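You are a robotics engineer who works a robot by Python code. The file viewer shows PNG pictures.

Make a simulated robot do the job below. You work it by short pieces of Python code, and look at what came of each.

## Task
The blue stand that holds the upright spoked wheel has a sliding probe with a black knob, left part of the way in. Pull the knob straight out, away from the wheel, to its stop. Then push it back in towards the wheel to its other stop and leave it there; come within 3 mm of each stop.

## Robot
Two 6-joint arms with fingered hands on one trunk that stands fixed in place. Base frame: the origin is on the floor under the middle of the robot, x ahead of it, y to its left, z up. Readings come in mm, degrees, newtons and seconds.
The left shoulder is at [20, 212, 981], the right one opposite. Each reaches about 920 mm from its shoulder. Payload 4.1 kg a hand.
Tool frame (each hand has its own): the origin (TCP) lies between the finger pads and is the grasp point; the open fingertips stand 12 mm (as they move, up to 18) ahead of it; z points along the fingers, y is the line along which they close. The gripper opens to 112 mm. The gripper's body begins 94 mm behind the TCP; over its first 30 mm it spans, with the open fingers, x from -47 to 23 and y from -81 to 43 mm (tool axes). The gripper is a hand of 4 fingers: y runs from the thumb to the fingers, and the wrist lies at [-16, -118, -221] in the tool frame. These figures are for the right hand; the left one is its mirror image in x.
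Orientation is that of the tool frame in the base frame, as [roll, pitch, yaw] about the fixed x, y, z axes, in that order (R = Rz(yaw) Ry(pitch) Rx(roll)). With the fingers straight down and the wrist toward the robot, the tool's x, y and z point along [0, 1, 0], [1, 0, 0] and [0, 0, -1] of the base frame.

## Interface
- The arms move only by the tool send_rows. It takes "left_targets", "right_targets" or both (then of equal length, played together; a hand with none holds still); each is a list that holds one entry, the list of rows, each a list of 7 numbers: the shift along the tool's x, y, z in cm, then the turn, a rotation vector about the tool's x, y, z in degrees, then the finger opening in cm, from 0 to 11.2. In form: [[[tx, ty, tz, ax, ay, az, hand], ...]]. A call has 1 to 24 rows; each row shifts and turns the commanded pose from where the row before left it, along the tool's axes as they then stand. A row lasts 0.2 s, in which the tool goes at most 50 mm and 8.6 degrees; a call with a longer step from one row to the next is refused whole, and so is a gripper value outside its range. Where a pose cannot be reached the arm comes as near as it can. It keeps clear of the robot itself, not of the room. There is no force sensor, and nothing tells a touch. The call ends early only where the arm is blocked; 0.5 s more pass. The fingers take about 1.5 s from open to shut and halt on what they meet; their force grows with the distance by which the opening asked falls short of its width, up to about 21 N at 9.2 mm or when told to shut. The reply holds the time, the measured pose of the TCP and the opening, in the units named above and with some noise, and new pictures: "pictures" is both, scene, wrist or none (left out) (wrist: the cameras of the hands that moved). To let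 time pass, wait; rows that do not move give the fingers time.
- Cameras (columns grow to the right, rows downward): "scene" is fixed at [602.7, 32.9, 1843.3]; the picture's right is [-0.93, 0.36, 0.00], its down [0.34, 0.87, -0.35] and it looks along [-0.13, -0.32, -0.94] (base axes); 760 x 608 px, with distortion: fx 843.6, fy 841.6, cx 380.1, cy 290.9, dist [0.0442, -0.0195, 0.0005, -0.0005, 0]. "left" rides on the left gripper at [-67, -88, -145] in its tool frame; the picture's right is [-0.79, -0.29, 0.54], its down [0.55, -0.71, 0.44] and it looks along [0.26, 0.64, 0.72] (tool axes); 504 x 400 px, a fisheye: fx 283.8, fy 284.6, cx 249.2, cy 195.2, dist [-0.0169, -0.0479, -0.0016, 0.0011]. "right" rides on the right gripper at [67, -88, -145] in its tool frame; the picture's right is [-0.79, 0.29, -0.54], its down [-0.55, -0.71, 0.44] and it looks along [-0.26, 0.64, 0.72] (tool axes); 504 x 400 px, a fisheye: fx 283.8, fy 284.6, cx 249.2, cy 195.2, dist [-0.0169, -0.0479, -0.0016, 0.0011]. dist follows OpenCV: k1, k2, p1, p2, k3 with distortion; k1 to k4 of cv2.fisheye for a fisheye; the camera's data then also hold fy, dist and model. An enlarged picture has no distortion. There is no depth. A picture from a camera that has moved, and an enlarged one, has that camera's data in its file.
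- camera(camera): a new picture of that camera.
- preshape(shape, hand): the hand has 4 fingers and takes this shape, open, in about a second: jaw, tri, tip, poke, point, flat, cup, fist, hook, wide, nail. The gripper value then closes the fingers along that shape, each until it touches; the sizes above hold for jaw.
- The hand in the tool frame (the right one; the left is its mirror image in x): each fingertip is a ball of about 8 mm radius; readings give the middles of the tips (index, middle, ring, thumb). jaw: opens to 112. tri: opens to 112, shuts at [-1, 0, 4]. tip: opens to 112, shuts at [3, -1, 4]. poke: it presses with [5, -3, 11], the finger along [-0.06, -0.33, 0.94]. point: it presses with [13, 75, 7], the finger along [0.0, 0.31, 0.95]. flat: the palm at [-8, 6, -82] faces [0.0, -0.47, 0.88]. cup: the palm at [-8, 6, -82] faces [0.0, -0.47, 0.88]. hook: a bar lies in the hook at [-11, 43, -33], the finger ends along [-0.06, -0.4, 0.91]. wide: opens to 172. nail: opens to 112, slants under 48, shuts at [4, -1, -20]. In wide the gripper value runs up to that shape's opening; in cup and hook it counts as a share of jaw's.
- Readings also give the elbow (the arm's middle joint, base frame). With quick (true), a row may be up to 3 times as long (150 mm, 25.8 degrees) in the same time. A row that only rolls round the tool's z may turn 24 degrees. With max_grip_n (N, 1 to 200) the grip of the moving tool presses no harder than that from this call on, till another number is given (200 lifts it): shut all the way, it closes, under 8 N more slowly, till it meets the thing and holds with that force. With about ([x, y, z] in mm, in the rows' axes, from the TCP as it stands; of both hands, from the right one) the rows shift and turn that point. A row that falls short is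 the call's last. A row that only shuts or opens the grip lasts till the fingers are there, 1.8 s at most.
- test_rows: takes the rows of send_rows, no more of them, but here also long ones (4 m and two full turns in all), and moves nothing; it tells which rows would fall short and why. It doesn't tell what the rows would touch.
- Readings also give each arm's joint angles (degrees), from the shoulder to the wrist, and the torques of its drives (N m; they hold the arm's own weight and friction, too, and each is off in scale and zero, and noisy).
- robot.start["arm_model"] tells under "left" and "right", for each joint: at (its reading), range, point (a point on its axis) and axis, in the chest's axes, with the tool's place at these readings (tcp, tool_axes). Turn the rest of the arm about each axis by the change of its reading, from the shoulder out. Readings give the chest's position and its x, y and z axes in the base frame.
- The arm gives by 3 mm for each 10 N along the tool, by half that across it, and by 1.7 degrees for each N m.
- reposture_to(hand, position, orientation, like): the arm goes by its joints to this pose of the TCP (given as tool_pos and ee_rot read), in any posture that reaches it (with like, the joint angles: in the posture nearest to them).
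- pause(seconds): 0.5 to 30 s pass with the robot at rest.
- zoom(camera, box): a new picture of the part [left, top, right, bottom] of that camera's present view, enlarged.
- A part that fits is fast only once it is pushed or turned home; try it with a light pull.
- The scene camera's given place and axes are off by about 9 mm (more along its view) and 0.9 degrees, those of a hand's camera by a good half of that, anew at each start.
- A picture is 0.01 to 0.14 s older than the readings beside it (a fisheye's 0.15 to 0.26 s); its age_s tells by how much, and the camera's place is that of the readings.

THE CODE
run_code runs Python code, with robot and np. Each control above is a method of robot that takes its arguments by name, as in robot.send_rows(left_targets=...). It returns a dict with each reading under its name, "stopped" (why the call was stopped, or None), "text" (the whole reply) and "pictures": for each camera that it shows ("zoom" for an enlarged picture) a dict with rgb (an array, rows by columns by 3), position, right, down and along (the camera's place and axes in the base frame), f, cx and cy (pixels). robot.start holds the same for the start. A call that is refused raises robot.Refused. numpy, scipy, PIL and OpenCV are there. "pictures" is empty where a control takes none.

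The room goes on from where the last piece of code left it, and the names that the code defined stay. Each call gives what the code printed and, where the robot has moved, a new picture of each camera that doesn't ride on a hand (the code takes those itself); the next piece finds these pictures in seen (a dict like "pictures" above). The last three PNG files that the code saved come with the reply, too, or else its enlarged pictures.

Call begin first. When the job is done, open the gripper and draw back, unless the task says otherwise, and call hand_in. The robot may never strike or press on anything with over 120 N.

Request:
begin()

```text
The code runs in /workdir/runs/start0.
time: 0.0
left_tool_pos: [390.7, 28.8, 1200.9]
left_ee_rot: [179.9, -0.1, 76.4]
left_finger_gap: 111.3
left_shape: jaw
left_fingertips: [[-11.8, 62.9, 4.4], [11.8, 63.6, 3.8], [33.6, 64.0, -0.3], [-0.7, -63.9, 2.5]]
left_joint angles: [-54.8, 8.5, 0.0, 95.6, -37.8, 65.8, 47.6]
left_joint torques: [-2.92, -6.82, 0.19, -6.86, -1.12, -0.52, -0.03]
left_elbow: [72.9, 262.3, 1347.3]
right_tool_pos: [334.2, -204.3, 1266.0]
right_ee_rot: [179.9, 0.1, 76.4]
right_finger_gap: 111.7
right_shape: jaw
right_fingertips: [[11.7, 62.7, 4.2], [-11.5, 64.6, 3.6], [-34.4, 64.5, 0.3], [0.5, -63.6, 2.2]]
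right_joint angles: [-53.6, -6.4, 0.0, 93.0, -45.4, 91.2, 58.6]
right_joint torques: [-1.36, -0.21, 0.09, -5.41, -1.38, -0.62, 0.0]
right_elbow: [16.3, -343.0, 1330.3]
chest position: [-0.6, 0.2, 980.2]
chest axes: [[1.0, 0.0, 0.0], [0.0, 1.0, 0.0], [0.0, 0.0, 1.0]]
at 0 s; pictures: scene
```

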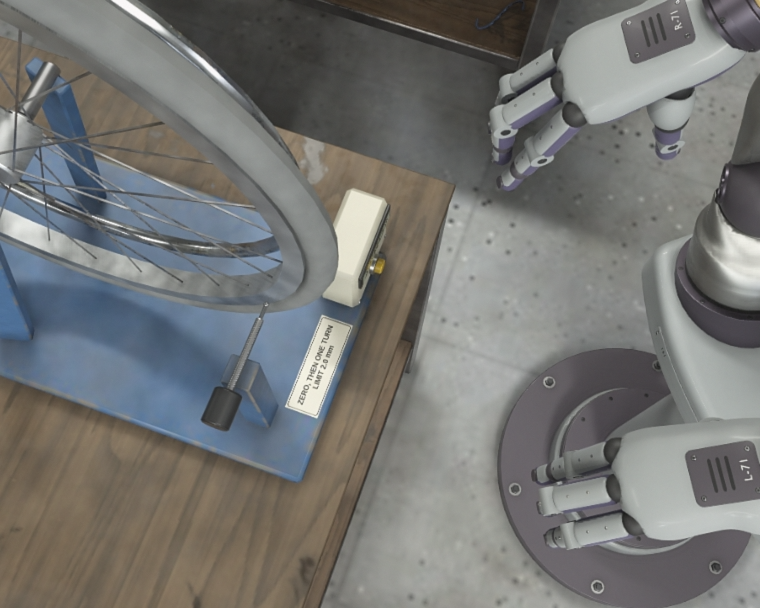

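```python
print(robot.start.keys())
print(robot.start['arm_model'])
from PIL import Image
for k,v in robot.start['pictures'].items():
    print(k,{a:b for a,b in v.items() if a!='rgb'})
z=robot.zoom(camera='scene',box=[170,270,350,450])
Image.fromarray(z['pictures']['zoom']['rgb']).save('z.png')
print({a:b for a,b in z['pictures']['zoom'].items() if a!='rgb'})
for c in ['left','right']:
    r=robot.camera(camera=c)
    p=r['pictures'][c]
    print({a:b for a,b in p.items() if a!='rgb'})
    Image.fromarray(p['rgb']).save(c+'.png')
```

```text
dict_keys(['stopped', 'text', 'time', 'left_tool_pos', 'left_ee_rot', 'left_finger_gap', 'left_shape', 'left_fingertips', 'left_joint angles', 'left_joint torques', 'left_elbow', 'right_tool_pos', 'right_ee_rot', 'right_finger_gap', 'right_shape', 'right_fingertips', 'right_joint angles', 'right_joint torques', 'right_elbow', 'chest position', 'chest axes', 'pictures', 'arm_model'])
{'left': {'at': [-54.78, 8.52, 0.0, 95.61, -37.83, 65.78, 47.61], 'range': [[-129.0, 129.0], [-84.0, 118.0], [0.0, 0.0], [2.0, 147.0], [-164.0, 164.0], [-115.0, 115.0], [-172.0, 172.0]], 'point': [[20.0, 156.6, -151.4], [20.0, 211.9, 0.0], [29.5, 237.1, 108.4], [72.5, 266.4, 366.3], [127.9, 197.3, 405.6], [280.5, 71.6, 441.5], [321.4, 61.7, 385.6]], 'axis': [[0.0, 0.3429, 0.9394], [0.8169, 0.5418, -0.1978], [0.0, 0.0, 0.0], [0.8169, 0.5418, -0.1978], [-0.5593, 0.8279, -0.0423], [0.7316, 0.517, 0.4445], [-0.585, 0.1412, 0.7987]], 'slides': [False, False, False, False, False, False, False], 'tcp': [391.5, 27.8, 220.2], 'tool_axes': [[0.2346, 0.9721, 0.0], [0.9721, -0.2346, 0.0], [0.0, 0.0, -1.0]]}, 'right': {'at': [-53.59, -6.39, 0.0, 93.05, -45.42, 91.2, 58.58], 'range': [[-129.0, 129.0], [-84.0, 118.0], [0.0, 0.0], [2.0, 147.0], [-164.0, 164.0], [-115.0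, 115.0], [-172.0, 172.0]], 'point': [[20.0, -156.6, -151.4], [20.0, -211.9, 0.0], [12.6, -259.4, 100.8], [16.8, -344.2, 349.8], [68.8, -292.2, 413.0], [215.7, -193.6, 508.2], [256.7, -203.5, 452.3]], 'axis': [[0.0, 0.3429, -0.9394], [-0.8048, 0.5575, 0.2035], [0.0, 0.0, 0.0], [-0.8048, 0.5575, 0.2035], [0.5925, 0.7347, 0.3304], [-0.5403, 0.6666, -0.5136], [0.585, -0.1412, -0.7986]], 'slides': [False, False, False, False, False, False, False], 'tcp': [334.5, -205.3, 286.8], 'tool_axes': [[0.2346, 0.9721, 0.0], [0.9721, -0.2346, 0.0], [0.0, 0.0, -1.0]]}}
scene {'position': array([ 602.7,   32.9, 1843.3]), 'right': array([-0.933 ,  0.3599,  0.    ]), 'down': array([ 0.3375,  0.8747, -0.3478]), 'along': array([-0.1252, -0.3245, -0.9376]), 'f': 843.6, 'cx': 380.1, 'cy': 290.9, 'fy': 841.6, 'dist': array([ 0.0442, -0.0195,  0.0005, -0.0005,  0.    ]), 'model': 'radial', 'age_s': 0.021}
right {'position': array([ 264.3, -118.8, 1412. ]), 'right': array([ 0.092 , -0.8382,  0.5376]), 'down': array([-0.8204, -0.3698, -0.4361]), 'along': array([ 0.5643, -0.4009, -0.7217]), 'f': 283.8, 'cx': 249.2, 'cy': 195.2, 'fy': 284.6, 'dist': array([-0.0169, -0.0479, -0.0016,  0.0011]), 'model': 'fisheye', 'age_s': 0.176}
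left {'position': array([ 290.3,  -17.3, 1345.5]), 'right': array([-0.4649, -0.7031, -0.5381]), 'down': array([-0.5612,  0.7041, -0.4351]), 'along': array([ 0.6848,  0.0997, -0.7219]), 'f': 283.8, 'cx': 249.2, 'cy': 195.2, 'fy': 284.6, 'dist': array([-0.0169, -0.0479, -0.0016,  0.0011]), 'model': 'fisheye', 'age_s': 0.216}
{'position': array([ 602.7,   32.9, 1843.3]), 'right': array([-0.933 ,  0.3599,  0.    ]), 'down': array([ 0.3375,  0.8747, -0.3478]), 'along': array([-0.1252, -0.3245, -0.9376]), 'f': 2842.2, 'cx': 783.4, 'cy': 70.4, 'age_s': 0.021}
{'position': array([ 290.3,  -17.3, 1345.5]), 'right': array([-0.4649, -0.7031, -0.5381]), 'down': array([-0.5612,  0.7041, -0.4351]), 'along': array([ 0.6848,  0.0997, -0.7219]), 'f': 283.8, 'cx': 249.2, 'cy': 195.2, 'fy': 284.6, 'dist': array([-0.0169, -0.0479, -0.0016,  0.0011]), 'model': 'fisheye', 'age_s': 0.216}
{'position': array([ 264.3, -118.8, 1412. ]), 'right': array([ 0.092 , -0.8382,  0.5376]), 'down': array([-0.8204, -0.3698, -0.4361]), 'along': array([ 0.5643, -0.4009, -0.7217]), 'f': 283.8, 'cx': 249.2, 'cy': 195.2, 'fy': 284.6, 'dist': array([-0.0169, -0.0479, -0.0016,  0.0011]), 'model': 'fisheye', 'age_s': 0.176}
at 0 s; pictures: z.png, left.png, right.png
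```

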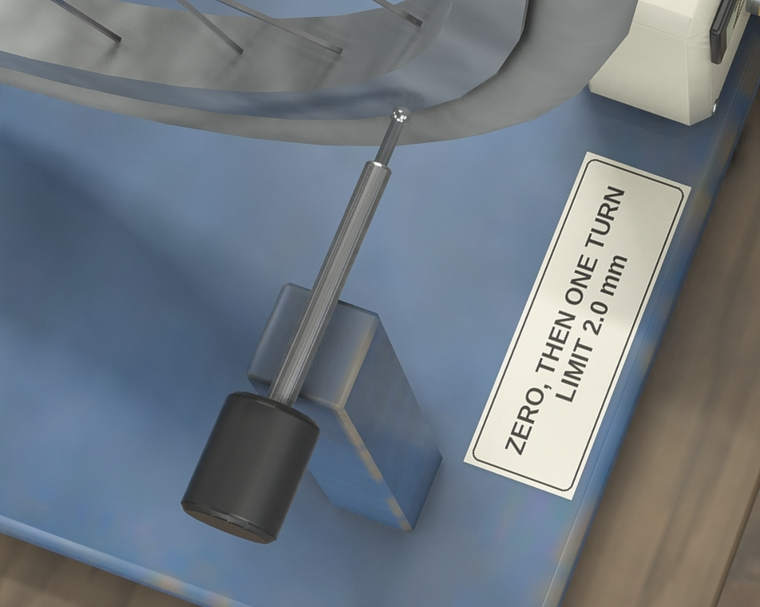

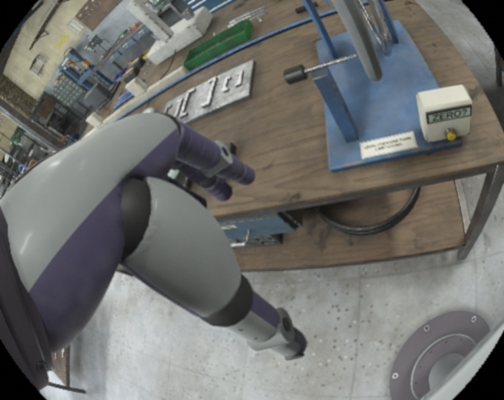

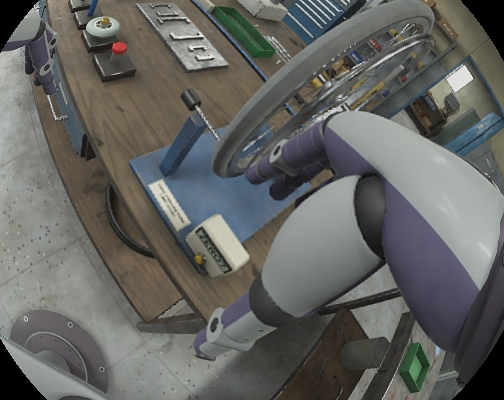

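```python
import cv2
from scipy.spatial.transform import Rotation as Rot
Z={}
Z['s0']=z['pictures']['zoom']
def zm(name,cam,box):
    p=robot.zoom(camera=cam,box=box)['pictures']['zoom']
    Z[name]=p
    Image.fromarray(p['rgb']).save(name+'.png')
    print(name,p['rgb'].shape,{a:b for a,b in p.items() if a!='rgb'})
    return p
zm('l0','left',[270,20,390,116])
zm('r0','right',[150,75,260,175])
def ray(p,u,v):
    if 'model' in p and p.get('dist') is not None:
        K=np.array([[p['f'],0,p['cx']],[0,p['fy'],p['cy']],[0,0,1]])
        pt=np.array([[[u,v]]],float)
        if p['model']=='fisheye': x,y=cv2.fisheye.undistortPoints(pt,K,np.array(p['dist']))[0,0]
        else: x,y=cv2.undistortPoints(pt,K,np.array(p['dist']))[0,0]
    else:
        x=(u-p['cx'])/p['f'];y=(v-p['cy'])/p['f']
    d=x*np.array(p['right'])+y*np.array(p['down'])+np.array(p['along'])
    return np.array(p['position'],float),d/np.linalg.norm(d)
def tri(obs):
    A=np.zeros((3,3));b=np.zeros(3);rs=[ray(*o) for o in obs]
    for o,d in rs:
        M=np.eye(3)-np.outer(d,d);A+=M;b+=M@o
    X=np.linalg.solve(A,b)
    return X,[round(float(np.linalg.norm(np.cross(X-o,d))),1) for o,d in rs]
```

```text
l0 (504, 504, 3) {'position': array([ 290.3,  -17.3, 1345.5]), 'right': array([-0.4649, -0.7031, -0.5381]), 'down': array([-0.5612,  0.7041, -0.4351]), 'along': array([ 0.6848,  0.0997, -0.7219]), 'f': 849.0, 'cx': -64.2, 'cy': 726.0, 'age_s': 0.216}
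r0 (504, 504, 3) {'position': array([ 264.3, -118.8, 1412. ]), 'right': array([ 0.092 , -0.8382,  0.5376]), 'down': array([-0.8204, -0.3698, -0.4361]), 'along': array([ 0.5643, -0.4009, -0.7217]), 'f': 1159.4, 'cx': 456.7, 'cy': 569.0, 'age_s': 0.176}
at 0 s; pictures: l0.png, r0.png
```

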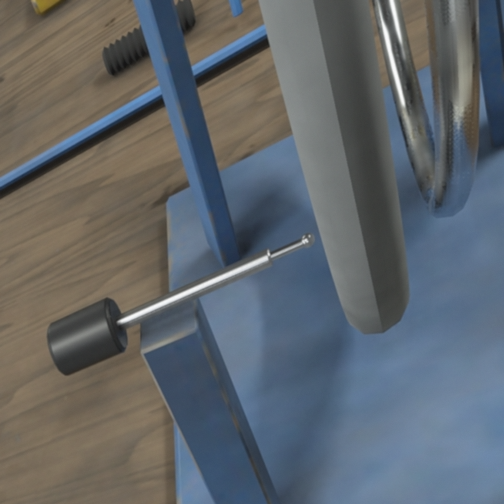

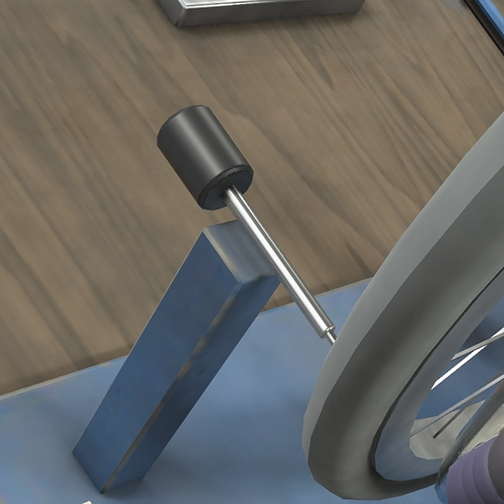

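```python
s,l,r=Z['s0'],Z['l0'],Z['r0']
print('knob ctr',tri([(s,251,468),(l,87,336),(r,205,157)]))
print('knob ctr s-l',tri([(s,251,468),(l,87,336)]))
print('knob ctr s-r',tri([(s,251,468),(r,205,157)]))
print('knob inner face',tri([(s,274,412),(l,118,323),(r,228,191)]))
print('shoulder',tri([(s,378,167),(l,269,259),(r,327,331)]))
print('tip',tri([(s,401,116),(l,308,239)]))
print('post top near-left',tri([(s,343,408),(l,142,353),(r,205,231)]))
print('post top near-right',tri([(s,378,315),(l,197,333),(r,244,282)]))
print('post bottom near-left',tri([(s,413,531),(r,72,452)]))
print('post bottom near-right',tri([(s,442,458),(r,103,494)]))
```

```text
knob ctr (array([ 676.89435588, -170.82184211, 1072.48197   ]), [6.8, 4.5, 8.8])
knob ctr s-l (array([ 679.3697721 , -177.38565318, 1066.08837172]), [2.1, 2.1])
knob ctr s-r (array([ 676.75222655, -168.87439577, 1077.49377285]), [7.3, 7.3])
knob inner face (array([ 666.50227361, -184.18638938, 1071.21148577]), [6.5, 4.3, 8.5])
shoulder (array([ 617.87070145, -241.13147258, 1070.55630646]), [7.2, 4.4, 8.7])
tip (array([ 608.0439827 , -261.54380525, 1065.22396034]), [1.6, 1.6])
post top near-left (array([ 649.16262264, -181.36653689, 1060.27541983]), [6.6, 4.0, 8.0])
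post top near-right (array([ 631.9372593 , -203.21933004, 1059.26303617]), [7.1, 4.8, 8.2])
post bottom near-left (array([ 650.41722867, -180.60783801,  880.26888632]), [8.9, 8.9])
post bottom near-right (array([ 633.54608758, -202.21619661,  878.59523838]), [8.1, 8.1])
at 0 s; pictures: none, as the robot has not moved
```

```python
ang=np.radians(49.7)
U=np.array([np.cos(ang),np.sin(ang),0]);T=np.array([np.sin(ang),-np.cos(ang),0]);UP=np.array([0,0,1.])
def stz(X): return np.round([X@U,X@T,X[2]],1)
def xyz(s,t,z): return s*U+t*T+z*UP
sc=robot.start['pictures']['scene']
for uv in [(337,245),(325,200),(300,145),(260,100),(200,45),(320,295),(270,311),(150,295)]:
    o,d=ray(sc,*uv); k=(172-o@U)/(d@U); print(uv,stz(o+k*d))
state={'last':robot.start}
def pose(h,r=None):
    r=r or state['last']
    return np.array(r[h+'_tool_pos'],float),Rot.from_euler('xyz',r[h+'_ee_rot'],degrees=True).as_matrix()
def Rp(pitch):
    a=np.radians(pitch)
    y=np.cos(a)*T+np.sin(a)*UP; zz=np.sin(a)*T-np.cos(a)*UP
    return np.column_stack([np.cross(y,zz),y,zz])
def mkrows(p0,R0,p1,R1,g,step=25,astep=6):
    rv=Rot.from_matrix(R0.T@R1).as_rotvec()
    n=int(max(1,np.ceil(np.linalg.norm(p1-p0)/step),np.ceil(np.degrees(np.linalg.norm(rv))/astep)))
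    rows=[];R=R0.copy()
    for i in range(n):
        t=R.T@(p1-p0)/n/10
        rows.append([*map(float,t),*map(float,np.degrees(rv)/n),float(g)])
        R=R@Rot.from_rotvec(rv/n).as_matrix()
    return rows
K0=np.array([677.5,-174,1070.]);print('knob',stz(K0))
p0,R0=pose('left')
for pitch in [20,30,40]:
    R1=Rp(pitch);p1=K0-110*R1[:,2]+15*U
    rows=mkrows(p0,R0,p1,R1,11.2)+mkrows(p1,R1,K0,R1,11.2,60)+mkrows(K0,R1,K0+70*U,R1,11.2,70)
    print(pitch,len(rows),robot.test_rows(left_targets=[rows])['text'])
```

```text
(337, 245) [ 172.   559.5 1223.3]
(325, 200) [ 172.   564.7 1300.2]
(300, 145) [ 172.   577.1 1370.3]
(260, 100) [ 172.   598.7 1410.5]
(200, 45) [ 172.   628.8 1449.5]
(320, 295) [ 172.   583.9 1084.6]
(270, 311) [172.  649.8 974.5]
(150, 295) [172.  820.7 871.5]
knob [ 305.5  629.2 1070. ]
20 16 every row is in reach
left fingertips at the last pose, as now bent (base frame): [[762.0, -170.0, 1087.0], [777.0, -153.0, 1087.0], [791.0, -134.0, 1091.0], [678.0, -83.0, 1045.0]]
30 16 every row is in reach
left fingertips at the last pose, as now bent (base frame): [[759.0, -167.0, 1097.0], [774.0, -150.0, 1098.0], [788.0, -131.0, 1101.0], [682.0, -86.0, 1036.0]]
40 15 left hand would fall short: row 10, 11, 12, 13, 14, 15 (row 10: the arm can't take that pose from this posture; short by 18.0 mm and 3.0 degrees; another posture of the arm reaches the last pose)
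left fingertips at the last pose, as now bent (base frame): [[754.0, -164.0, 1107.0], [770.0, -147.0, 1108.0], [783.0, -127.0, 1111.0], [687.0, -91.0, 1027.0]]
at 0 s; pictures: scene
```

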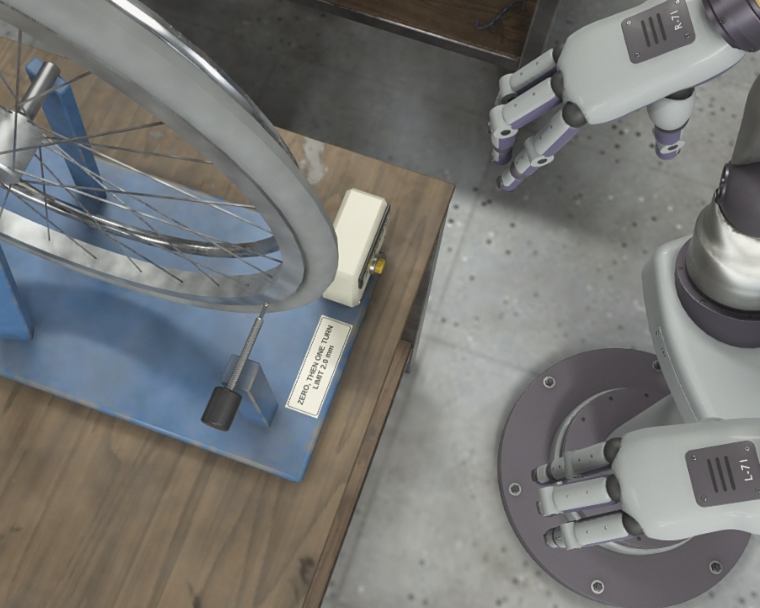

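```python
def show(r,h='left'):
    p,R=pose(h,r)
    print('t',r['time'],'stopped',r['stopped'],'stz',stz(p),'xyz',p,'rot',r[h+'_ee_rot'],'gap',r[h+'_finger_gap'])
    print('  tips',r[h+'_fingertips'],'\n  q',r[h+'_joint angles'],'tau',r[h+'_joint torques'])
def send(rows,**kw):
    r=robot.send_rows(left_targets=[rows],**kw); state['last']=r; show(r); return r
def goto(p1,R1,g,step=25,astep=6,**kw):
    p0,R0=pose('left')
    return send(mkrows(p0,R0,p1,R1,g,step,astep),**kw)
r=robot.preshape(shape='tri',hand='left');state['last']=r;show(r)
RG=Rp(25)
r=goto(K0-110*RG[:,2]+15*U,RG,11.2)
robot.pause(seconds=0.5)
p=robot.camera(camera='left')['pictures']['left'];Z['l1full']=p
Image.fromarray(p['rgb']).resize((1008,800),Image.LANCZOS).save('l1full.png')
```

```text
t 0.9 stopped None stz [ 274.7  279.3 1200.9] xyz [ 390.7   28.8 1200.9] rot [179.9, -0.1, 76.4] gap 112.0
  tips [[-11.8, 62.9, 4.4], [11.8, 63.6, 3.8], [27.2, -18.0, -36.9], [-0.7, -63.9, 2.5]] 
  q [-54.8, 8.5, 0.0, 95.6, -37.8, 65.8, 47.6] tau [-2.94, -6.67, 0.11, -6.81, -1.12, -0.5, 0.0]
t 4.0 stopped None stz [ 319.9  582.5 1168.7] xyz [ 651.2 -132.8 1168.7] rot [155.2, 0.2, 49.8] gap 112.0
  tips [[-11.8, 62.9, 4.4], [11.8, 63.6, 3.8], [27.5, -20.8, -45.7], [-0.7, -63.9, 2.5]] 
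  q [-38.1, 45.4, 0.0, 51.8, -12.5, 33.5, -3.4] tau [-7.11, -19.28, 0.3, -7.37, -0.6, -0.99, -0.02]
at 5 s; pictures: scene, l1full.png
```

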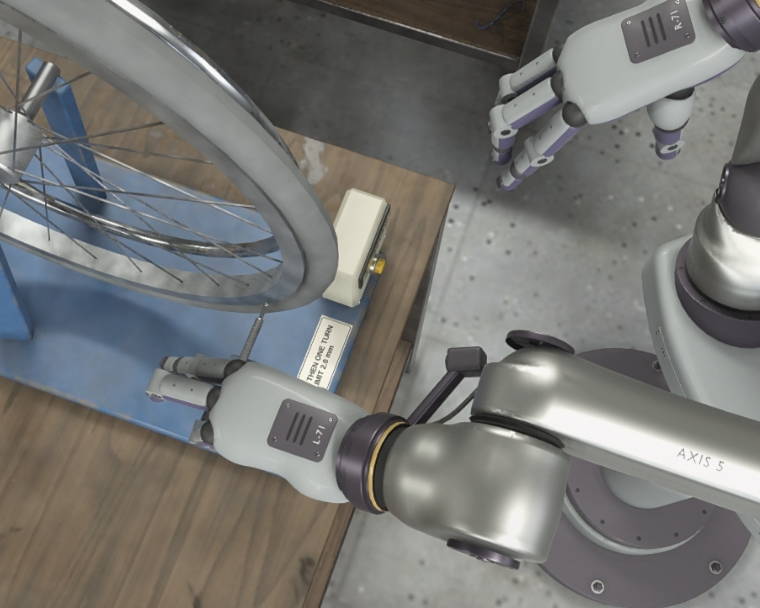

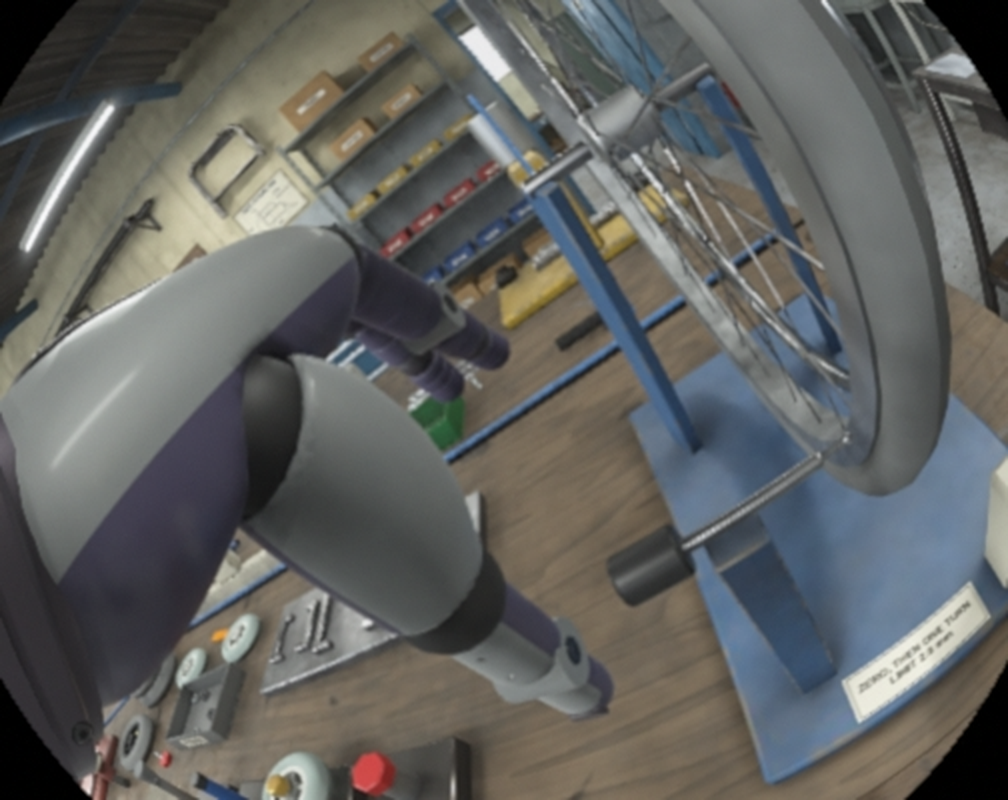

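```python
zm('l1','left',[295,190,445,340])
r=goto(K0-55*RG[:,2]+5*U,RG,11.2)
robot.pause(seconds=0.5)
p=robot.camera(camera='left')['pictures']['left'];Z['l2full']=p
Image.fromarray(p['rgb']).resize((1008,800),Image.LANCZOS).save('l2full.png')
def proj(p,X):
    d=np.array(X,float)-p['position'];c=np.array([d@p['right'],d@p['down'],d@p['along']])
    if p.get('dist') is not None:
        K=np.array([[p['f'],0,p['cx']],[0,p['fy'],p['cy']],[0,0,1]])
        if p['model']=='fisheye': return cv2.fisheye.projectPoints(c.reshape(1,1,3),np.zeros(3),np.zeros(3),K,np.array(p['dist']))[0].ravel()
        return cv2.projectPoints(c.reshape(1,1,3),np.zeros(3),np.zeros(3),K,np.array(p['dist']))[0].ravel()
    return np.array([p['cx']+p['f']*c[0]/c[2],p['cy']+p['f']*c[1]/c[2]])
c=proj(p,xyz(255,629,1070));print(c)
zm('l2','left',[int(c[0]-90),int(c[1]-90),int(c[0]+90),int(c[1]+90)])
```

```text
l1 (504, 504, 3) {'position': array([ 501.6,  -92.7, 1263.6]), 'right': array([-0.5363, -0.5853, -0.608 ]), 'down': array([ 0.0055,  0.718 , -0.696 ]), 'along': array([ 0.8441, -0.3766, -0.3819]), 'f': 595.3, 'cx': -97.1, 'cy': 37.0, 'age_s': 0.223}
t 5.6 stopped None stz [ 310.4  607.2 1119.7] xyz [ 663.8 -156.  1119.7] rot [155.1, 0.1, 50.0] gap 112.0
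  tips [[-11.8, 62.9, 4.4], [11.8, 63.6, 3.8], [27.5, -20.8, -45.7], [-0.7, -63.9, 2.5]] 
  q [-37.6, 48.5, 0.0, 57.3, -15.8, 24.9, 0.2] tau [-6.62, -19.99, 0.17, -7.22, -0.64, -1.03, -0.01]
[347.87786192 239.55810905]
l2 (504, 504, 3) {'position': array([ 514.2, -116.9, 1214.8]), 'right': array([-0.5363, -0.587 , -0.6065]), 'down': array([ 0.0042,  0.7167, -0.6974]), 'along': array([ 0.8441, -0.3766, -0.3818]), 'f': 568.6, 'cx': -15.9, 'cy': 123.6, 'age_s': 0.216}
at 6 s; pictures: scene, l1.png, l2full.png, l2.png
```

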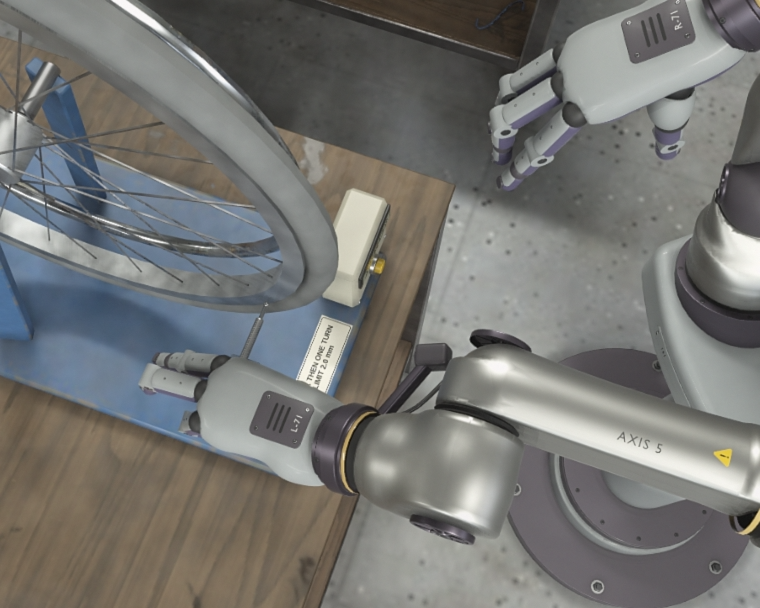

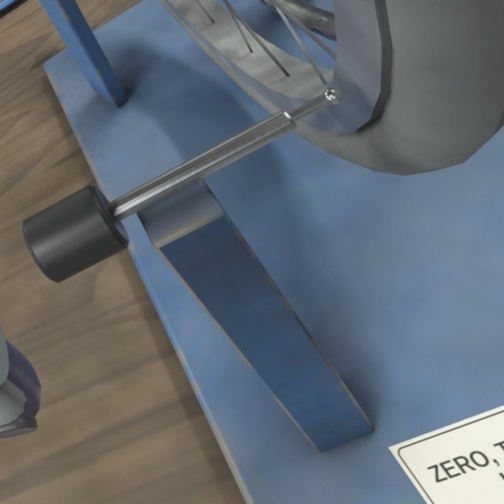

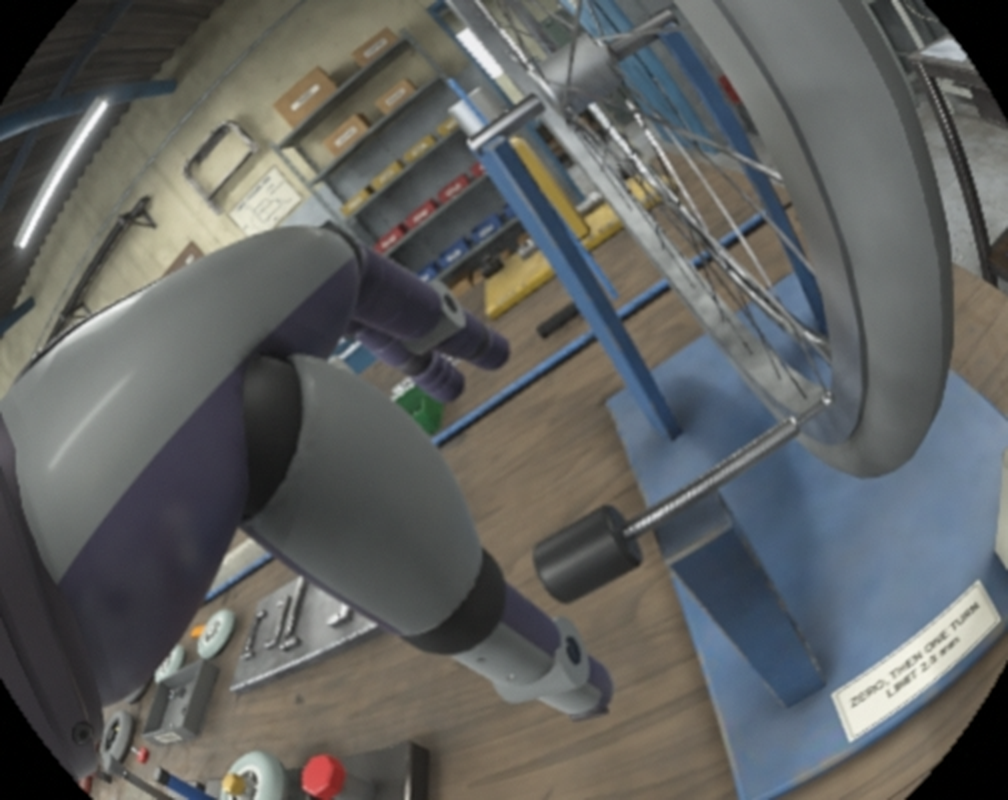

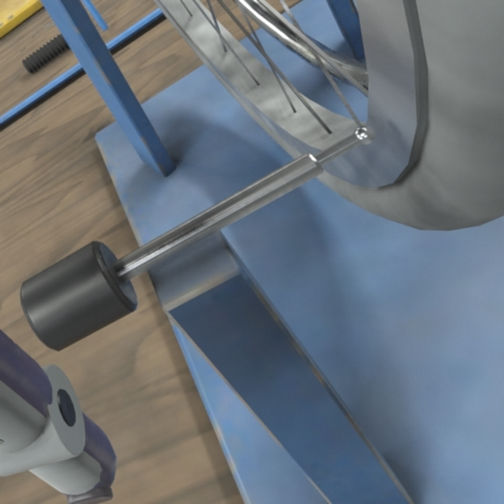

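```python
l0,l1,l2=Z['l0'],Z['l1'],Z['l2']
def T3(n,obs):
    X,e=tri(obs);print(n,stz(X),e);return X
for nm,a,b,c,d in [('tip',(308,239),(331,95),(362,133),(401,116)),('shoulder',(269,259),(288,122),(314,165),(378,167)),('inner',(118,323),(112,213),(118,271),(274,412)),('ctr',(87,336),(75,234),(78,296),(251,468)),('post NL',(142,353),(159,248),(169,312),(343,408))]:
    T3(nm+' l012',[(l0,*a),(l1,*b),(l2,*c)])
    T3(nm+' l12',[(l1,*b),(l2,*c)])
    T3(nm+' l2+s',[(l2,*c),(Z['s0'],*d)])
P,R=pose('left')
im=cv2.resize(Z['l2full']['rgb'],None,fx=2,fy=2,interpolation=cv2.INTER_CUBIC)
for t in state['last']['left_fingertips']:
    uv=proj(Z['l2full'],P+R@np.array(t));print(uv*2+.5)
    cv2.circle(im,tuple(int(v) for v in uv*2+.5),4,(255,0,0),-1)
Image.fromarray(im).save('o.png')
```

```text
tip l012 [ 195.9  624.5 1069. ] [1.4, 1.7, 0.5]
tip l12 [ 202.   605.8 1087.1] [0.3, 0.3]
tip l2+s [ 191.9  634.6 1060.5] [1.0, 1.0]
shoulder l012 [ 213.3  622.9 1068.8] [1.4, 1.7, 0.4]
shoulder l12 [ 216.9  607.5 1083.7] [0.6, 0.6]
shoulder l2+s [ 209.1  635.4 1058.3] [2.0, 2.0]
inner l012 [ 286.5  619.9 1073.1] [1.2, 1.7, 0.5]
inner l12 [ 287.1  619.7 1073. ] [1.1, 1.1]
inner l2+s [ 287.4  633.3 1063.2] [2.7, 2.7]
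ctr l012 [ 302.6  616.7 1075.7] [1.6, 1.9, 0.2]
ctr l12 [ 305.4  622.2 1069.7] [0.9, 0.9]
ctr l2+s [ 304.9  632.3 1064. ] [3.6, 3.6]
post NL l012 [ 277.9  604.1 1062.5] [1.3, 1.5, 0.2]
post NL l12 [ 279.6  609.1 1056. ] [0.8, 0.8]
post NL l2+s [ 278.1  618.3 1049.4] [3.3, 3.3]
[483.59571301 364.28233766]
[435.52989884 396.16411576]
[345.25070888 578.80221979]
[573.7752682  700.39936699]
at 6 s; pictures: o.png
```

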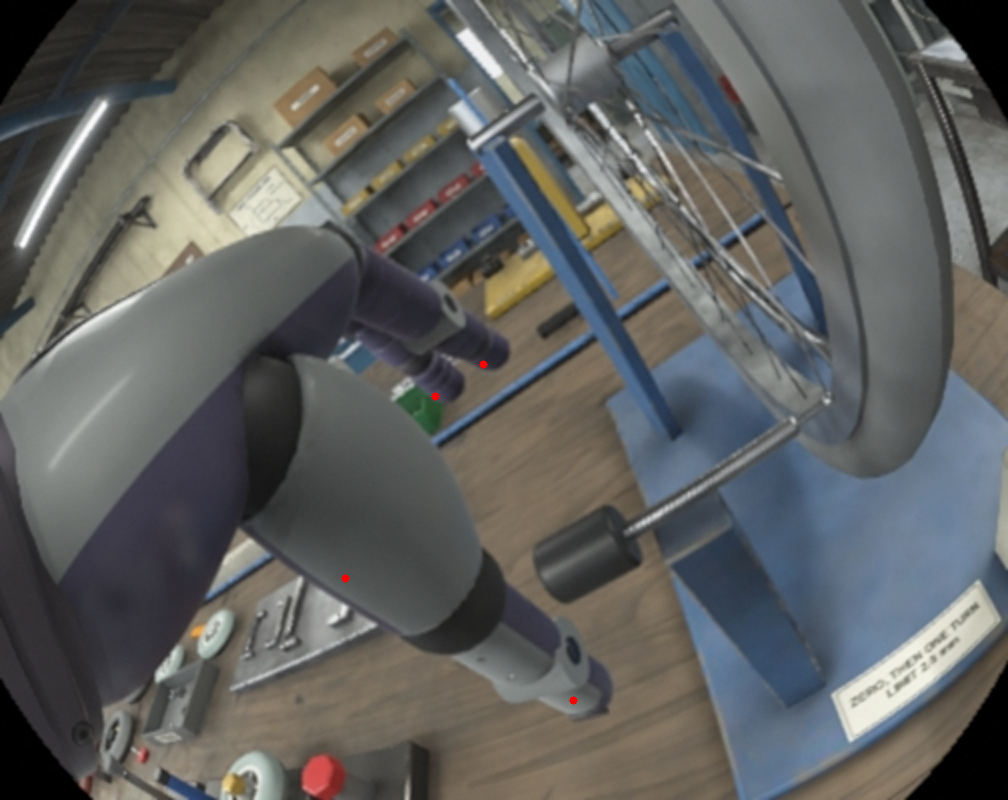

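```python
zm('lf','left',[190,140,280,230])
zm('lt','left',[250,295,340,385])
zm('r1','right',[120,30,260,170])
```

```text
lf (504, 504, 3) {'position': array([ 514.2, -116.9, 1214.8]), 'right': array([-0.5363, -0.587 , -0.6065]), 'down': array([ 0.0042,  0.7167, -0.6974]), 'along': array([ 0.8441, -0.3766, -0.3818]), 'f': 1548.2, 'cx': 332.5, 'cy': 309.7, 'age_s': 0.216}
lt (504, 504, 3) {'position': array([ 514.2, -116.9, 1214.8]), 'right': array([-0.5363, -0.587 , -0.6065]), 'down': array([ 0.0042,  0.7167, -0.6974]), 'along': array([ 0.8441, -0.3766, -0.3818]), 'f': 1032.1, 'cx': 38.4, 'cy': -379.1, 'age_s': 0.216}
r1 (504, 504, 3) {'position': array([ 264.3, -118.8, 1412. ]), 'right': array([ 0.092 , -0.8382,  0.5376]), 'down': array([-0.8204, -0.3698, -0.4361]), 'along': array([ 0.5643, -0.4009, -0.7217]), 'f': 770.1, 'cx': 459.5, 'cy': 572.2, 'age_s': 0.176}
at 6 s; pictures: lf.png, lt.png, r1.png
```

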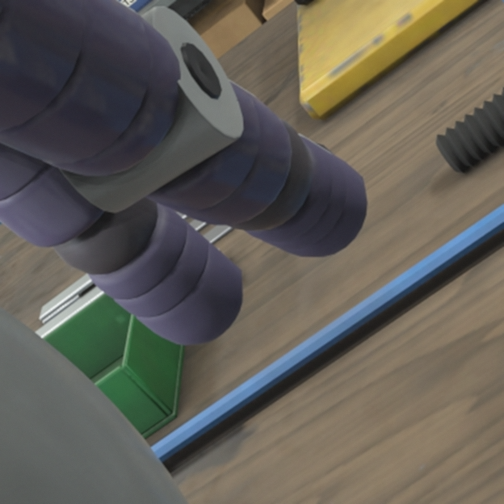

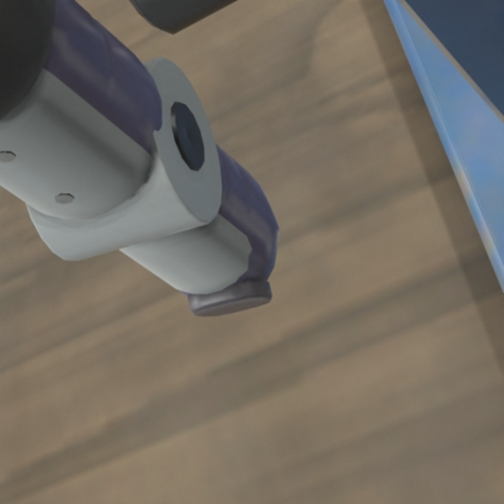

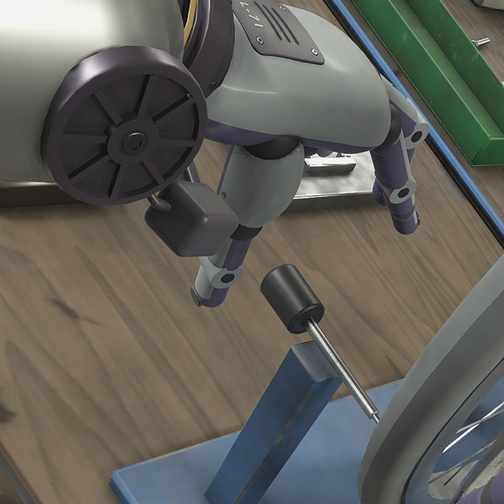

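```python
zm('s1','scene',[125,280,300,420])
zm('s2','scene',[475,60,700,240])
p=robot.camera(camera='right')['pictures']['right'];Z['r1full']=p
im=cv2.resize(p['rgb'],None,fx=2,fy=2,interpolation=cv2.INTER_CUBIC)
for h in ['left','right']:
    P,R=pose(h)
    for t in state['last'][h+'_fingertips']:
        X=P+R@np.array(t)
        uv=proj(p,X);print(h,stz(X),uv*2+.5,'r1',proj(Z['r1'],X),'s1',proj(Z['s1'],X),'s2',proj(Z['s2'],X),'lf',proj(Z['lf'],X),'lt',proj(Z['lt'],X))
        cv2.circle(im,tuple(int(v) for v in uv*2+.5),3,(255,0,0),-1)
Image.fromarray(im).save('o.png')
```

```text
s1 (607, 760, 3) {'position': array([ 602.7,   32.9, 1843.3]), 'right': array([-0.933 ,  0.3599,  0.    ]), 'down': array([ 0.3375,  0.8747, -0.3478]), 'along': array([-0.1252, -0.3245, -0.9376]), 'f': 3653.7, 'cx': 1103.1, 'cy': 47.2, 'age_s': 0.021}
s2 (607, 760, 3) {'position': array([ 602.7,   32.9, 1843.3]), 'right': array([-0.933 ,  0.3599,  0.    ]), 'down': array([ 0.3375,  0.8747, -0.3478]), 'along': array([-0.1252, -0.3245, -0.9376]), 'f': 2844.8, 'cx': -316.1, 'cy': 778.1, 'age_s': 0.021}
left [ 298.9  666.1 1142.2] [460.47472387 155.57405184] r1 [403.80257303 232.05393734] s1 [207.22138069 406.27691007] s2 [-1013.63824787  1057.68014992] lf [290.71297142 237.22707397] lt [  10.54288064 -427.41372365]
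left [ 322.5  666.4 1143. ] [446.61746652 137.39069869] r1 [382.73276413 201.01478179] s1 [155.53753651 515.79927932] s2 [-1053.87970171  1142.95514131] lf [158.88489541 324.08156115] lt [ -77.33966506 -369.5126022 ]
left [ 337.7  568.9 1152.3] [358.74362309 127.11433469] r1 [247.49919819 174.31888354] s1 [583.45432131 746.59088811] s2 [-720.70027554 1322.65133111] lf [-116.47374069  857.21974566] lt [-260.90616055  -14.09862453]
left [ 309.3  550.3 1090.5] [329.50138347 206.57528912] r1 [212.09845016 303.75605436] s1 [759.15829664 696.28349442] s2 [-583.8957571  1283.48159262] lf [ 564.08063402 1264.2553324 ] lt [192.78210332 257.24966966]
right [  99.   437.8 1261.9] [514.64133293 361.6832632 ] r1 [480.88280493 532.62395662] s1 [1691.52448975 -388.31792843] s2 [142.05200712 439.00226269] lf [-1312.79260819  2168.24579568] lt [-1058.42631502   859.89051526]
right [  79.1  449.9 1262.5] [562.3394164  390.67679311] r1 [545.9516768 571.8966812] s1 [1657.63715908 -503.49667371] s2 [115.66706083 349.32317175] lf [-1732.16276586  2640.99308803] lt [-1337.99739093  1175.0451984 ]
right [  58.6  460.1 1265.9] [609.3580045  418.22511127] r1 [611.52369514 609.70192197] s1 [1637.70941823 -623.66227752] s2 [100.15116265 255.76127293] lf [-2092.4597473   3100.34764331] lt [-1578.18762123  1481.2716785 ]
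right [  32.2  330.  1263.7] [425.93011478 693.92701639] r1 [ 347.91376997 1034.28916688] s1 [2372.98733643 -530.43522369] s2 [672.644422  328.3486016] lf [-793.25797515  995.90375722] lt [-712.08107877   78.35439725]
at 6 s; pictures: s1.png, s2.png, o.png
```

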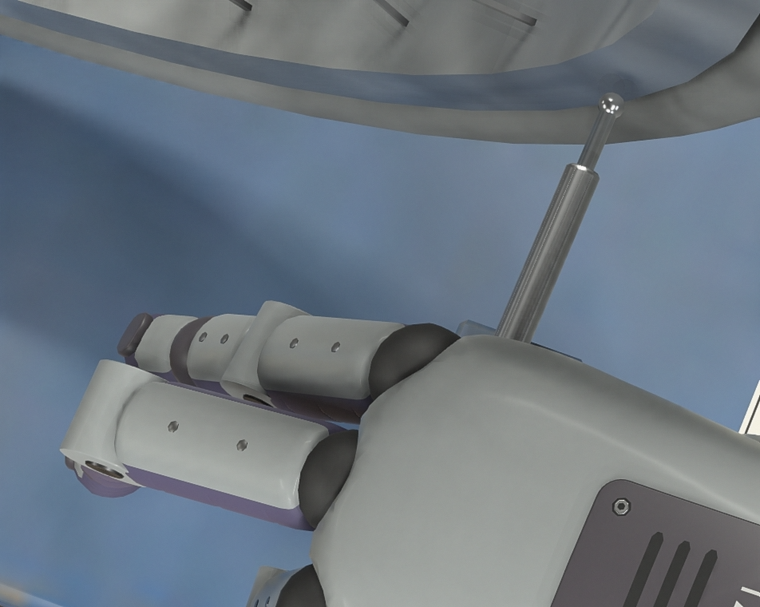

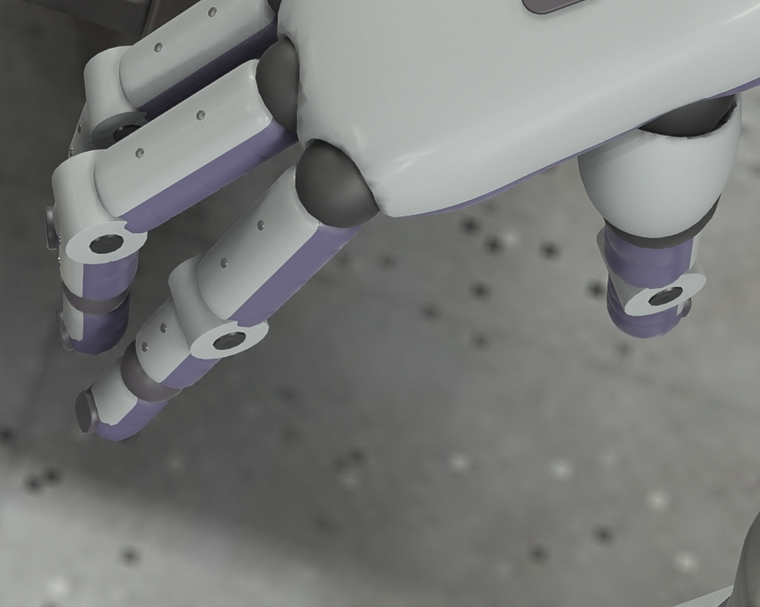

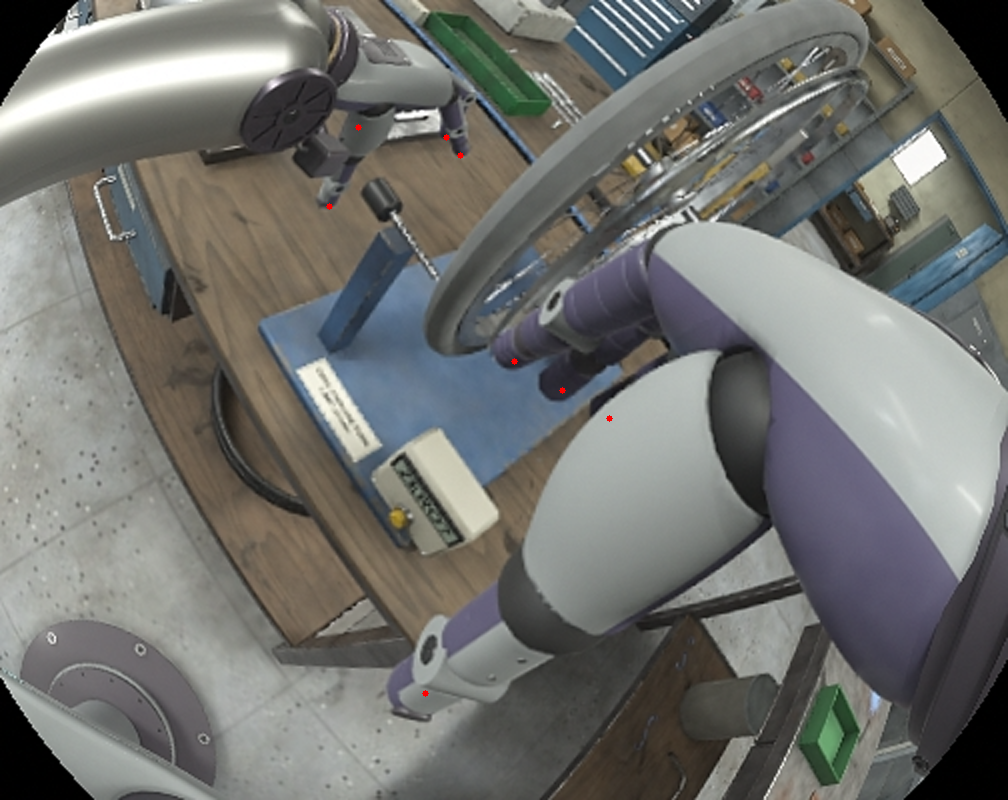

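```python
from scipy.optimize import least_squares
def tipw(h,i):
    P,R=pose(h);return P+R@np.array(state['last'][h+'_fingertips'][i])
known=[('lf',tipw('left',0),312,200),('lf',tipw('left',1),190,292),('lt',tipw('left',3),222,240),
('r1',tipw('left',0),405,222),('r1',tipw('left',3),208,295),('s1',tipw('left',0),160,352),('s1',tipw('left',1),108,462),
('s2',tipw('right',0),115,410),('s2',tipw('right',1),95,322),('s2',tipw('right',3),643,303),
('r1full',tipw('right',0),255,176),('r1full',tipw('right',1),278,191.3),('r1full',tipw('right',3),206.3,345)]
pts={'tip':{'l0':(308,239),'l1':(331,95),'l2':(362,133),'s0':(401,116)},
'sh':{'l0':(269,259),'l1':(288,122),'l2':(314,165),'s0':(378,167),'r0':(327,331)},
'inner':{'l0':(118,323),'l1':(112,213),'l2':(118,271),'r0':(228,191)},
'ctr':{'l0':(87,336),'l1':(75,234),'l2':(78,296),'s0':(251,468),'r0':(205,157)},
'pNL':{'l0':(142,353),'l1':(159,248),'l2':(169,312),'s0':(343,408),'r0':(205,231)},
'pNR':{'l0':(197,333),'l1':(223,216),'l2':(242,273),'s0':(378,315),'r0':(244,282)},
'bNL':{'l1':(322,450),'s0':(413,531),'r0':(72,452)},
'bNR':{'l1':(374,430),'s0':(442,458),'r0':(103,494)}}
names=list(pts)
def corr(p,e):
    q=dict(p);M=np.column_stack([p['right'],p['down'],p['along']])
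    q['position']=p['position']+M@e[:3]
    M2=M@Rot.from_rotvec(np.radians(e[3:])).as_matrix()
    q['right'],q['down'],q['along']=M2.T
    return q
ci={'s':0,'l':1,'r':2}
def res(x):
    E=x[:18].reshape(3,6);Xs=x[18:].reshape(-1,3);out=[]
    def rr(k,X,u,v,sig):
        q=corr(Z[k],E[ci[k[0]]]);o,d=ray(q,u,v);w=X-o;return (w-d*(w@d))/sig
    for k,X,u,v in known: out+=list(rr(k,X,u,v,2.0))
    for n,X in zip(names,Xs):
        for k,(u,v) in pts[n].items(): out+=list(rr(k,X,u,v,0.9))
    out+=list((E/np.array([[6,6,9,.6,.6,.6],[3,3,3,.35,.35,.35],[3,3,3,.35,.35,.35]])).ravel())
    out+=[(Xs[0,2]-Xs[3,2])/0.5]
    return np.array(out)
x0=np.concatenate([np.zeros(18)]+[tri([(Z[k],*uv) for k,uv in pts[n].items()])[0] for n in names])
sol=least_squares(res,x0);E=sol.x[:18].reshape(3,6);Xs=dict(zip(names,sol.x[18:].reshape(-1,3)))
print(np.round(E,2),sol.cost)
for n in names:print(n,stz(Xs[n]))
d=Xs['ctr']-Xs['tip'];print(np.degrees(np.arctan2(d[1],d[0])),np.linalg.norm(d))
print(np.round(sol.fun[:39].reshape(-1,3)*2,1))
```

```text
[[ 2.78  4.7   0.68 -0.29  0.35 -0.62]
 [-3.12  2.22  0.7  -0.17 -0.15 -0.31]
 [ 1.48  1.85  1.65 -0.3  -0.02 -0.33]] 19.203942388383908
tip [ 201.3  620.7 1072.1]
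sh [ 218.1  620.6 1070.8]
inner [ 291.5  619.6 1072.4]
ctr [ 309.1  619.9 1072. ]
pNL [ 283.2  605.7 1060. ]
pNR [ 255.9  606.8 1059.1]
bNL [282.8 607.1 873. ]
bNR [255.7 608.1 871.8]
50.17477312368347 107.82904781345876
[[-0.3  1.1 -2.1]
 [ 0.4  1.7 -0.6]
 [ 0.5  0.5  0.3]
 [-0.3  0.6 -0.8]
 [ 0.9 -0.6  0.9]
 [-0.8  0.7 -0.4]
 [-0.7  0.5 -0.3]
 [-0.5 -0.1  0.2]
 [ 0.5 -1.   0.3]
 [-0.9  0.8  0.2]
 [-0.3 -0.5 -0. ]
 [-0.  -1.   0.7]
 [ 1.  -1.1  0.6]]
at 6 s; pictures: none, as the robot has not moved
```

```python
Kc=Xs['ctr'].copy();print(Kc)
# plate edge directions, for the axis angle
def onz(p,uv,z):
    o,d=ray(p,*uv);return o+d*(z-o[2])/d[2]
scc=corr(sc,E[0])
a,b=onz(scc,(2,369),872),onz(scc,(300,478),872);print('long edge',np.degrees(np.arctan2(*(a-b)[[1,0]]))+90)
s0c=corr(Z['s0'],E[0]);a,b=onz(s0c,(571,499),872),onz(s0c,(691,187),872);print('label',np.degrees(np.arctan2(*(a-b)[[1,0]])))
ang=np.radians(50.1)
U=np.array([np.cos(ang),np.sin(ang),0]);T=np.array([np.sin(ang),-np.cos(ang),0]);RG=Rp(25)
print(stz(Kc))
r=goto(Kc-50*RG[:,2],RG,6.0)
r=goto(Kc-1.5*RG[:,2]-0.5*U,RG,6.0,step=10)
robot.pause(seconds=0.5)
zm('l3','left',[215,130,425,340])
zm('r3','right',[150,65,240,155])
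```

```text
[ 672.65718628 -165.1852155  1072.00186594]
long edge 49.54686133062227
label 49.81399016081181
[ 304.8  622.  1072. ]
t 6.7 stopped None stz [ 305.7  601.  1118.2] xyz [ 657.1 -151.  1118.2] rot [155.0, 0.1, 49.9] gap 94.6
  tips [[-11.2, 50.7, 4.8], [11.0, 50.9, 3.9], [27.5, -20.8, -45.7], [0.2, -50.2, 5.9]] 
  q [-37.6, 46.4, 0.0, 62.0, -17.5, 22.4, 2.0] tau [-6.37, -19.06, 0.49, -7.68, -0.58, -0.95, -0.07]
t 8.2 stopped None stz [ 303.6  622.6 1072.8] xyz [ 672.4 -166.5 1072.8] rot [154.7, 0.0, 49.9] gap 59.5
  tips [[-10.0, 38.9, 3.2], [11.4, 37.8, 3.9], [27.5, -20.8, -45.7], [0.2, -39.0, 3.8]] 
  q [-36.5, 50.3, 0.0, 64.4, -21.3, 15.7, 5.4] tau [-6.32, -19.88, 0.2, -7.68, -0.6, -0.93, -0.03]
l3 (504, 504, 3) {'position': array([ 520.4, -125.4, 1166. ]), 'right': array([-0.5326, -0.5868, -0.6099]), 'down': array([ 0.0101,  0.7161, -0.6979]), 'along': array([ 0.8463, -0.3779, -0.3755]), 'f': 514.3, 'cx': 68.9, 'cy': 144.1, 'age_s': 0.208}
r3 (504, 504, 3) {'position': array([ 264.3, -118.8, 1412. ]), 'right': array([ 0.092 , -0.8381,  0.5376]), 'down': array([-0.8204, -0.3698, -0.4361]), 'along': array([ 0.5643, -0.4009, -0.7217]), 'f': 1324.2, 'cx': 538.3, 'cy': 692.4, 'age_s': 0.168}
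at 9 s; pictures: scene, l3.png, r3.png
```

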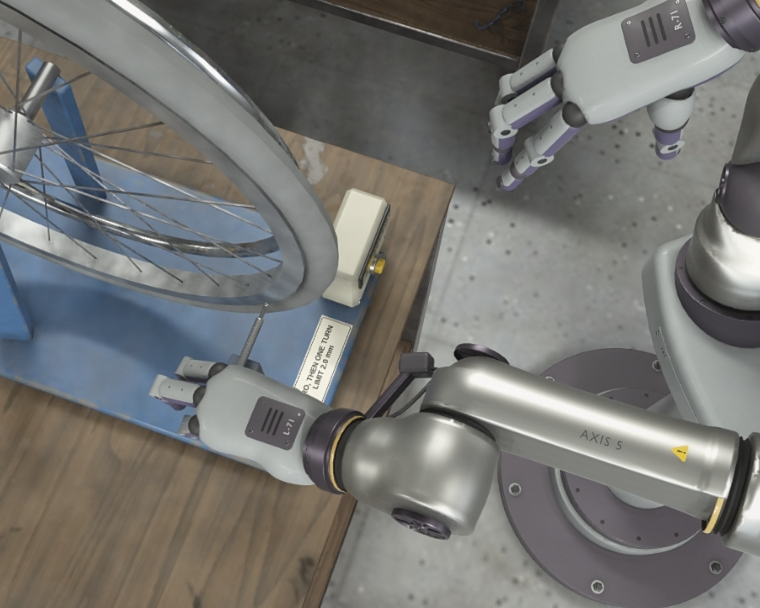

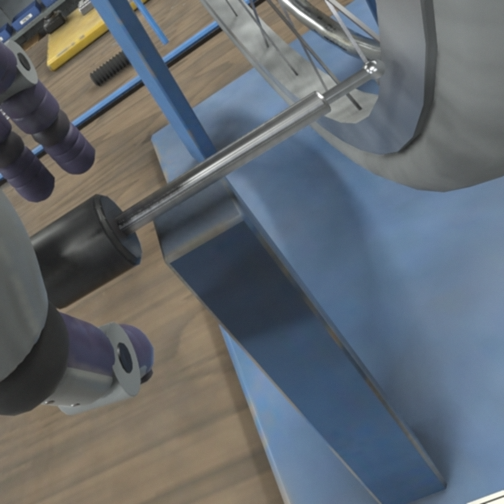

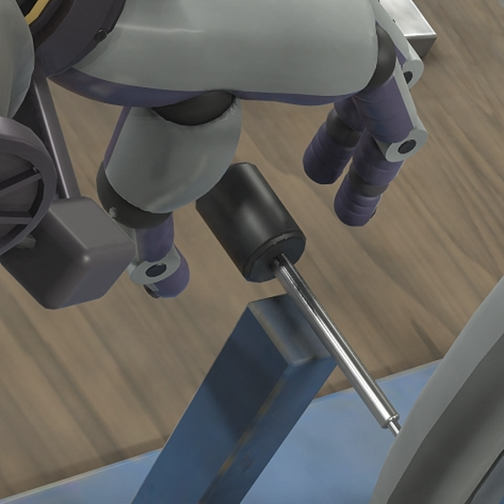

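```python
ang=np.radians(49.85)
U=np.array([np.cos(ang),np.sin(ang),0]);T=np.array([np.sin(ang),-np.cos(ang),0]);RG=Rp(25)
SB=[190,280,315,380]
zm('sA','scene',SB)
r=send([[0,0,0,0,0,0,0.0]],max_grip_n=10)
r=send([[0,0,0,0,0,0,0.0]]*3)
zm('sB','scene',SB)
zm('l4','left',[215,130,425,340])
zm('r4','right',[150,65,240,155])
```

```text
sA (607, 760, 3) {'position': array([ 602.7,   32.9, 1843.3]), 'right': array([-0.933 ,  0.3599,  0.    ]), 'down': array([ 0.3375,  0.8747, -0.3478]), 'along': array([-0.1252, -0.3245, -0.9376]), 'f': 5109.7, 'cx': 1151.3, 'cy': 66.1, 'age_s': 0.046}
t 10.8 stopped None stz [ 306.6  621.3 1072.3] xyz [ 672.6 -166.3 1072.3] rot [154.5, 0.1, 49.7] gap 25.2
  tips [[-7.8, 19.8, 4.0], [12.0, 20.0, 4.4], [27.0, -23.4, -53.7], [-0.4, -21.8, 3.4]] 
  q [-36.4, 50.3, 0.0, 64.6, -21.3, 15.5, 5.3] tau [-6.96, -21.59, 0.24, -7.9, -0.68, -1.1, -0.01]
t 11.6 stopped None stz [ 306.6  621.3 1072.4] xyz [ 672.6 -166.3 1072.4] rot [154.5, 0.1, 49.7] gap 25.1
  tips [[-7.8, 19.8, 4.0], [12.0, 20.0, 4.4], [27.7, -23.7, -61.8], [-0.4, -21.8, 3.4]] 
  q [-36.4, 50.3, 0.0, 64.6, -21.3, 15.5, 5.3] tau [-7.08, -21.55, 0.19, -7.95, -0.7, -1.14, 0.01]
sB (607, 760, 3) {'position': array([ 602.7,   32.9, 1843.3]), 'right': array([-0.933 ,  0.3599,  0.    ]), 'down': array([ 0.3375,  0.8747, -0.3478]), 'along': array([-0.1252, -0.3245, -0.9376]), 'f': 5109.7, 'cx': 1151.3, 'cy': 66.1, 'age_s': 0.045}
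l4 (504, 504, 3) {'position': array([ 520. , -125.7, 1165.4]), 'right': array([-0.531 , -0.588 , -0.6101]), 'down': array([ 0.0098,  0.7157, -0.6983]), 'along': array([ 0.8473, -0.3768, -0.3743]), 'f': 514.3, 'cx': 68.9, 'cy': 144.1, 'age_s': 0.206}
r4 (504, 504, 3) {'position': array([ 264.4, -118.8, 1412. ]), 'right': array([ 0.0921, -0.8382,  0.5376]), 'down': array([-0.8204, -0.3698, -0.4361]), 'along': array([ 0.5643, -0.4009, -0.7217]), 'f': 1324.2, 'cx': 538.3, 'cy': 692.4, 'age_s': 0.166}
at 12 s; pictures: scene, sB.png, l4.png, r4.png
```

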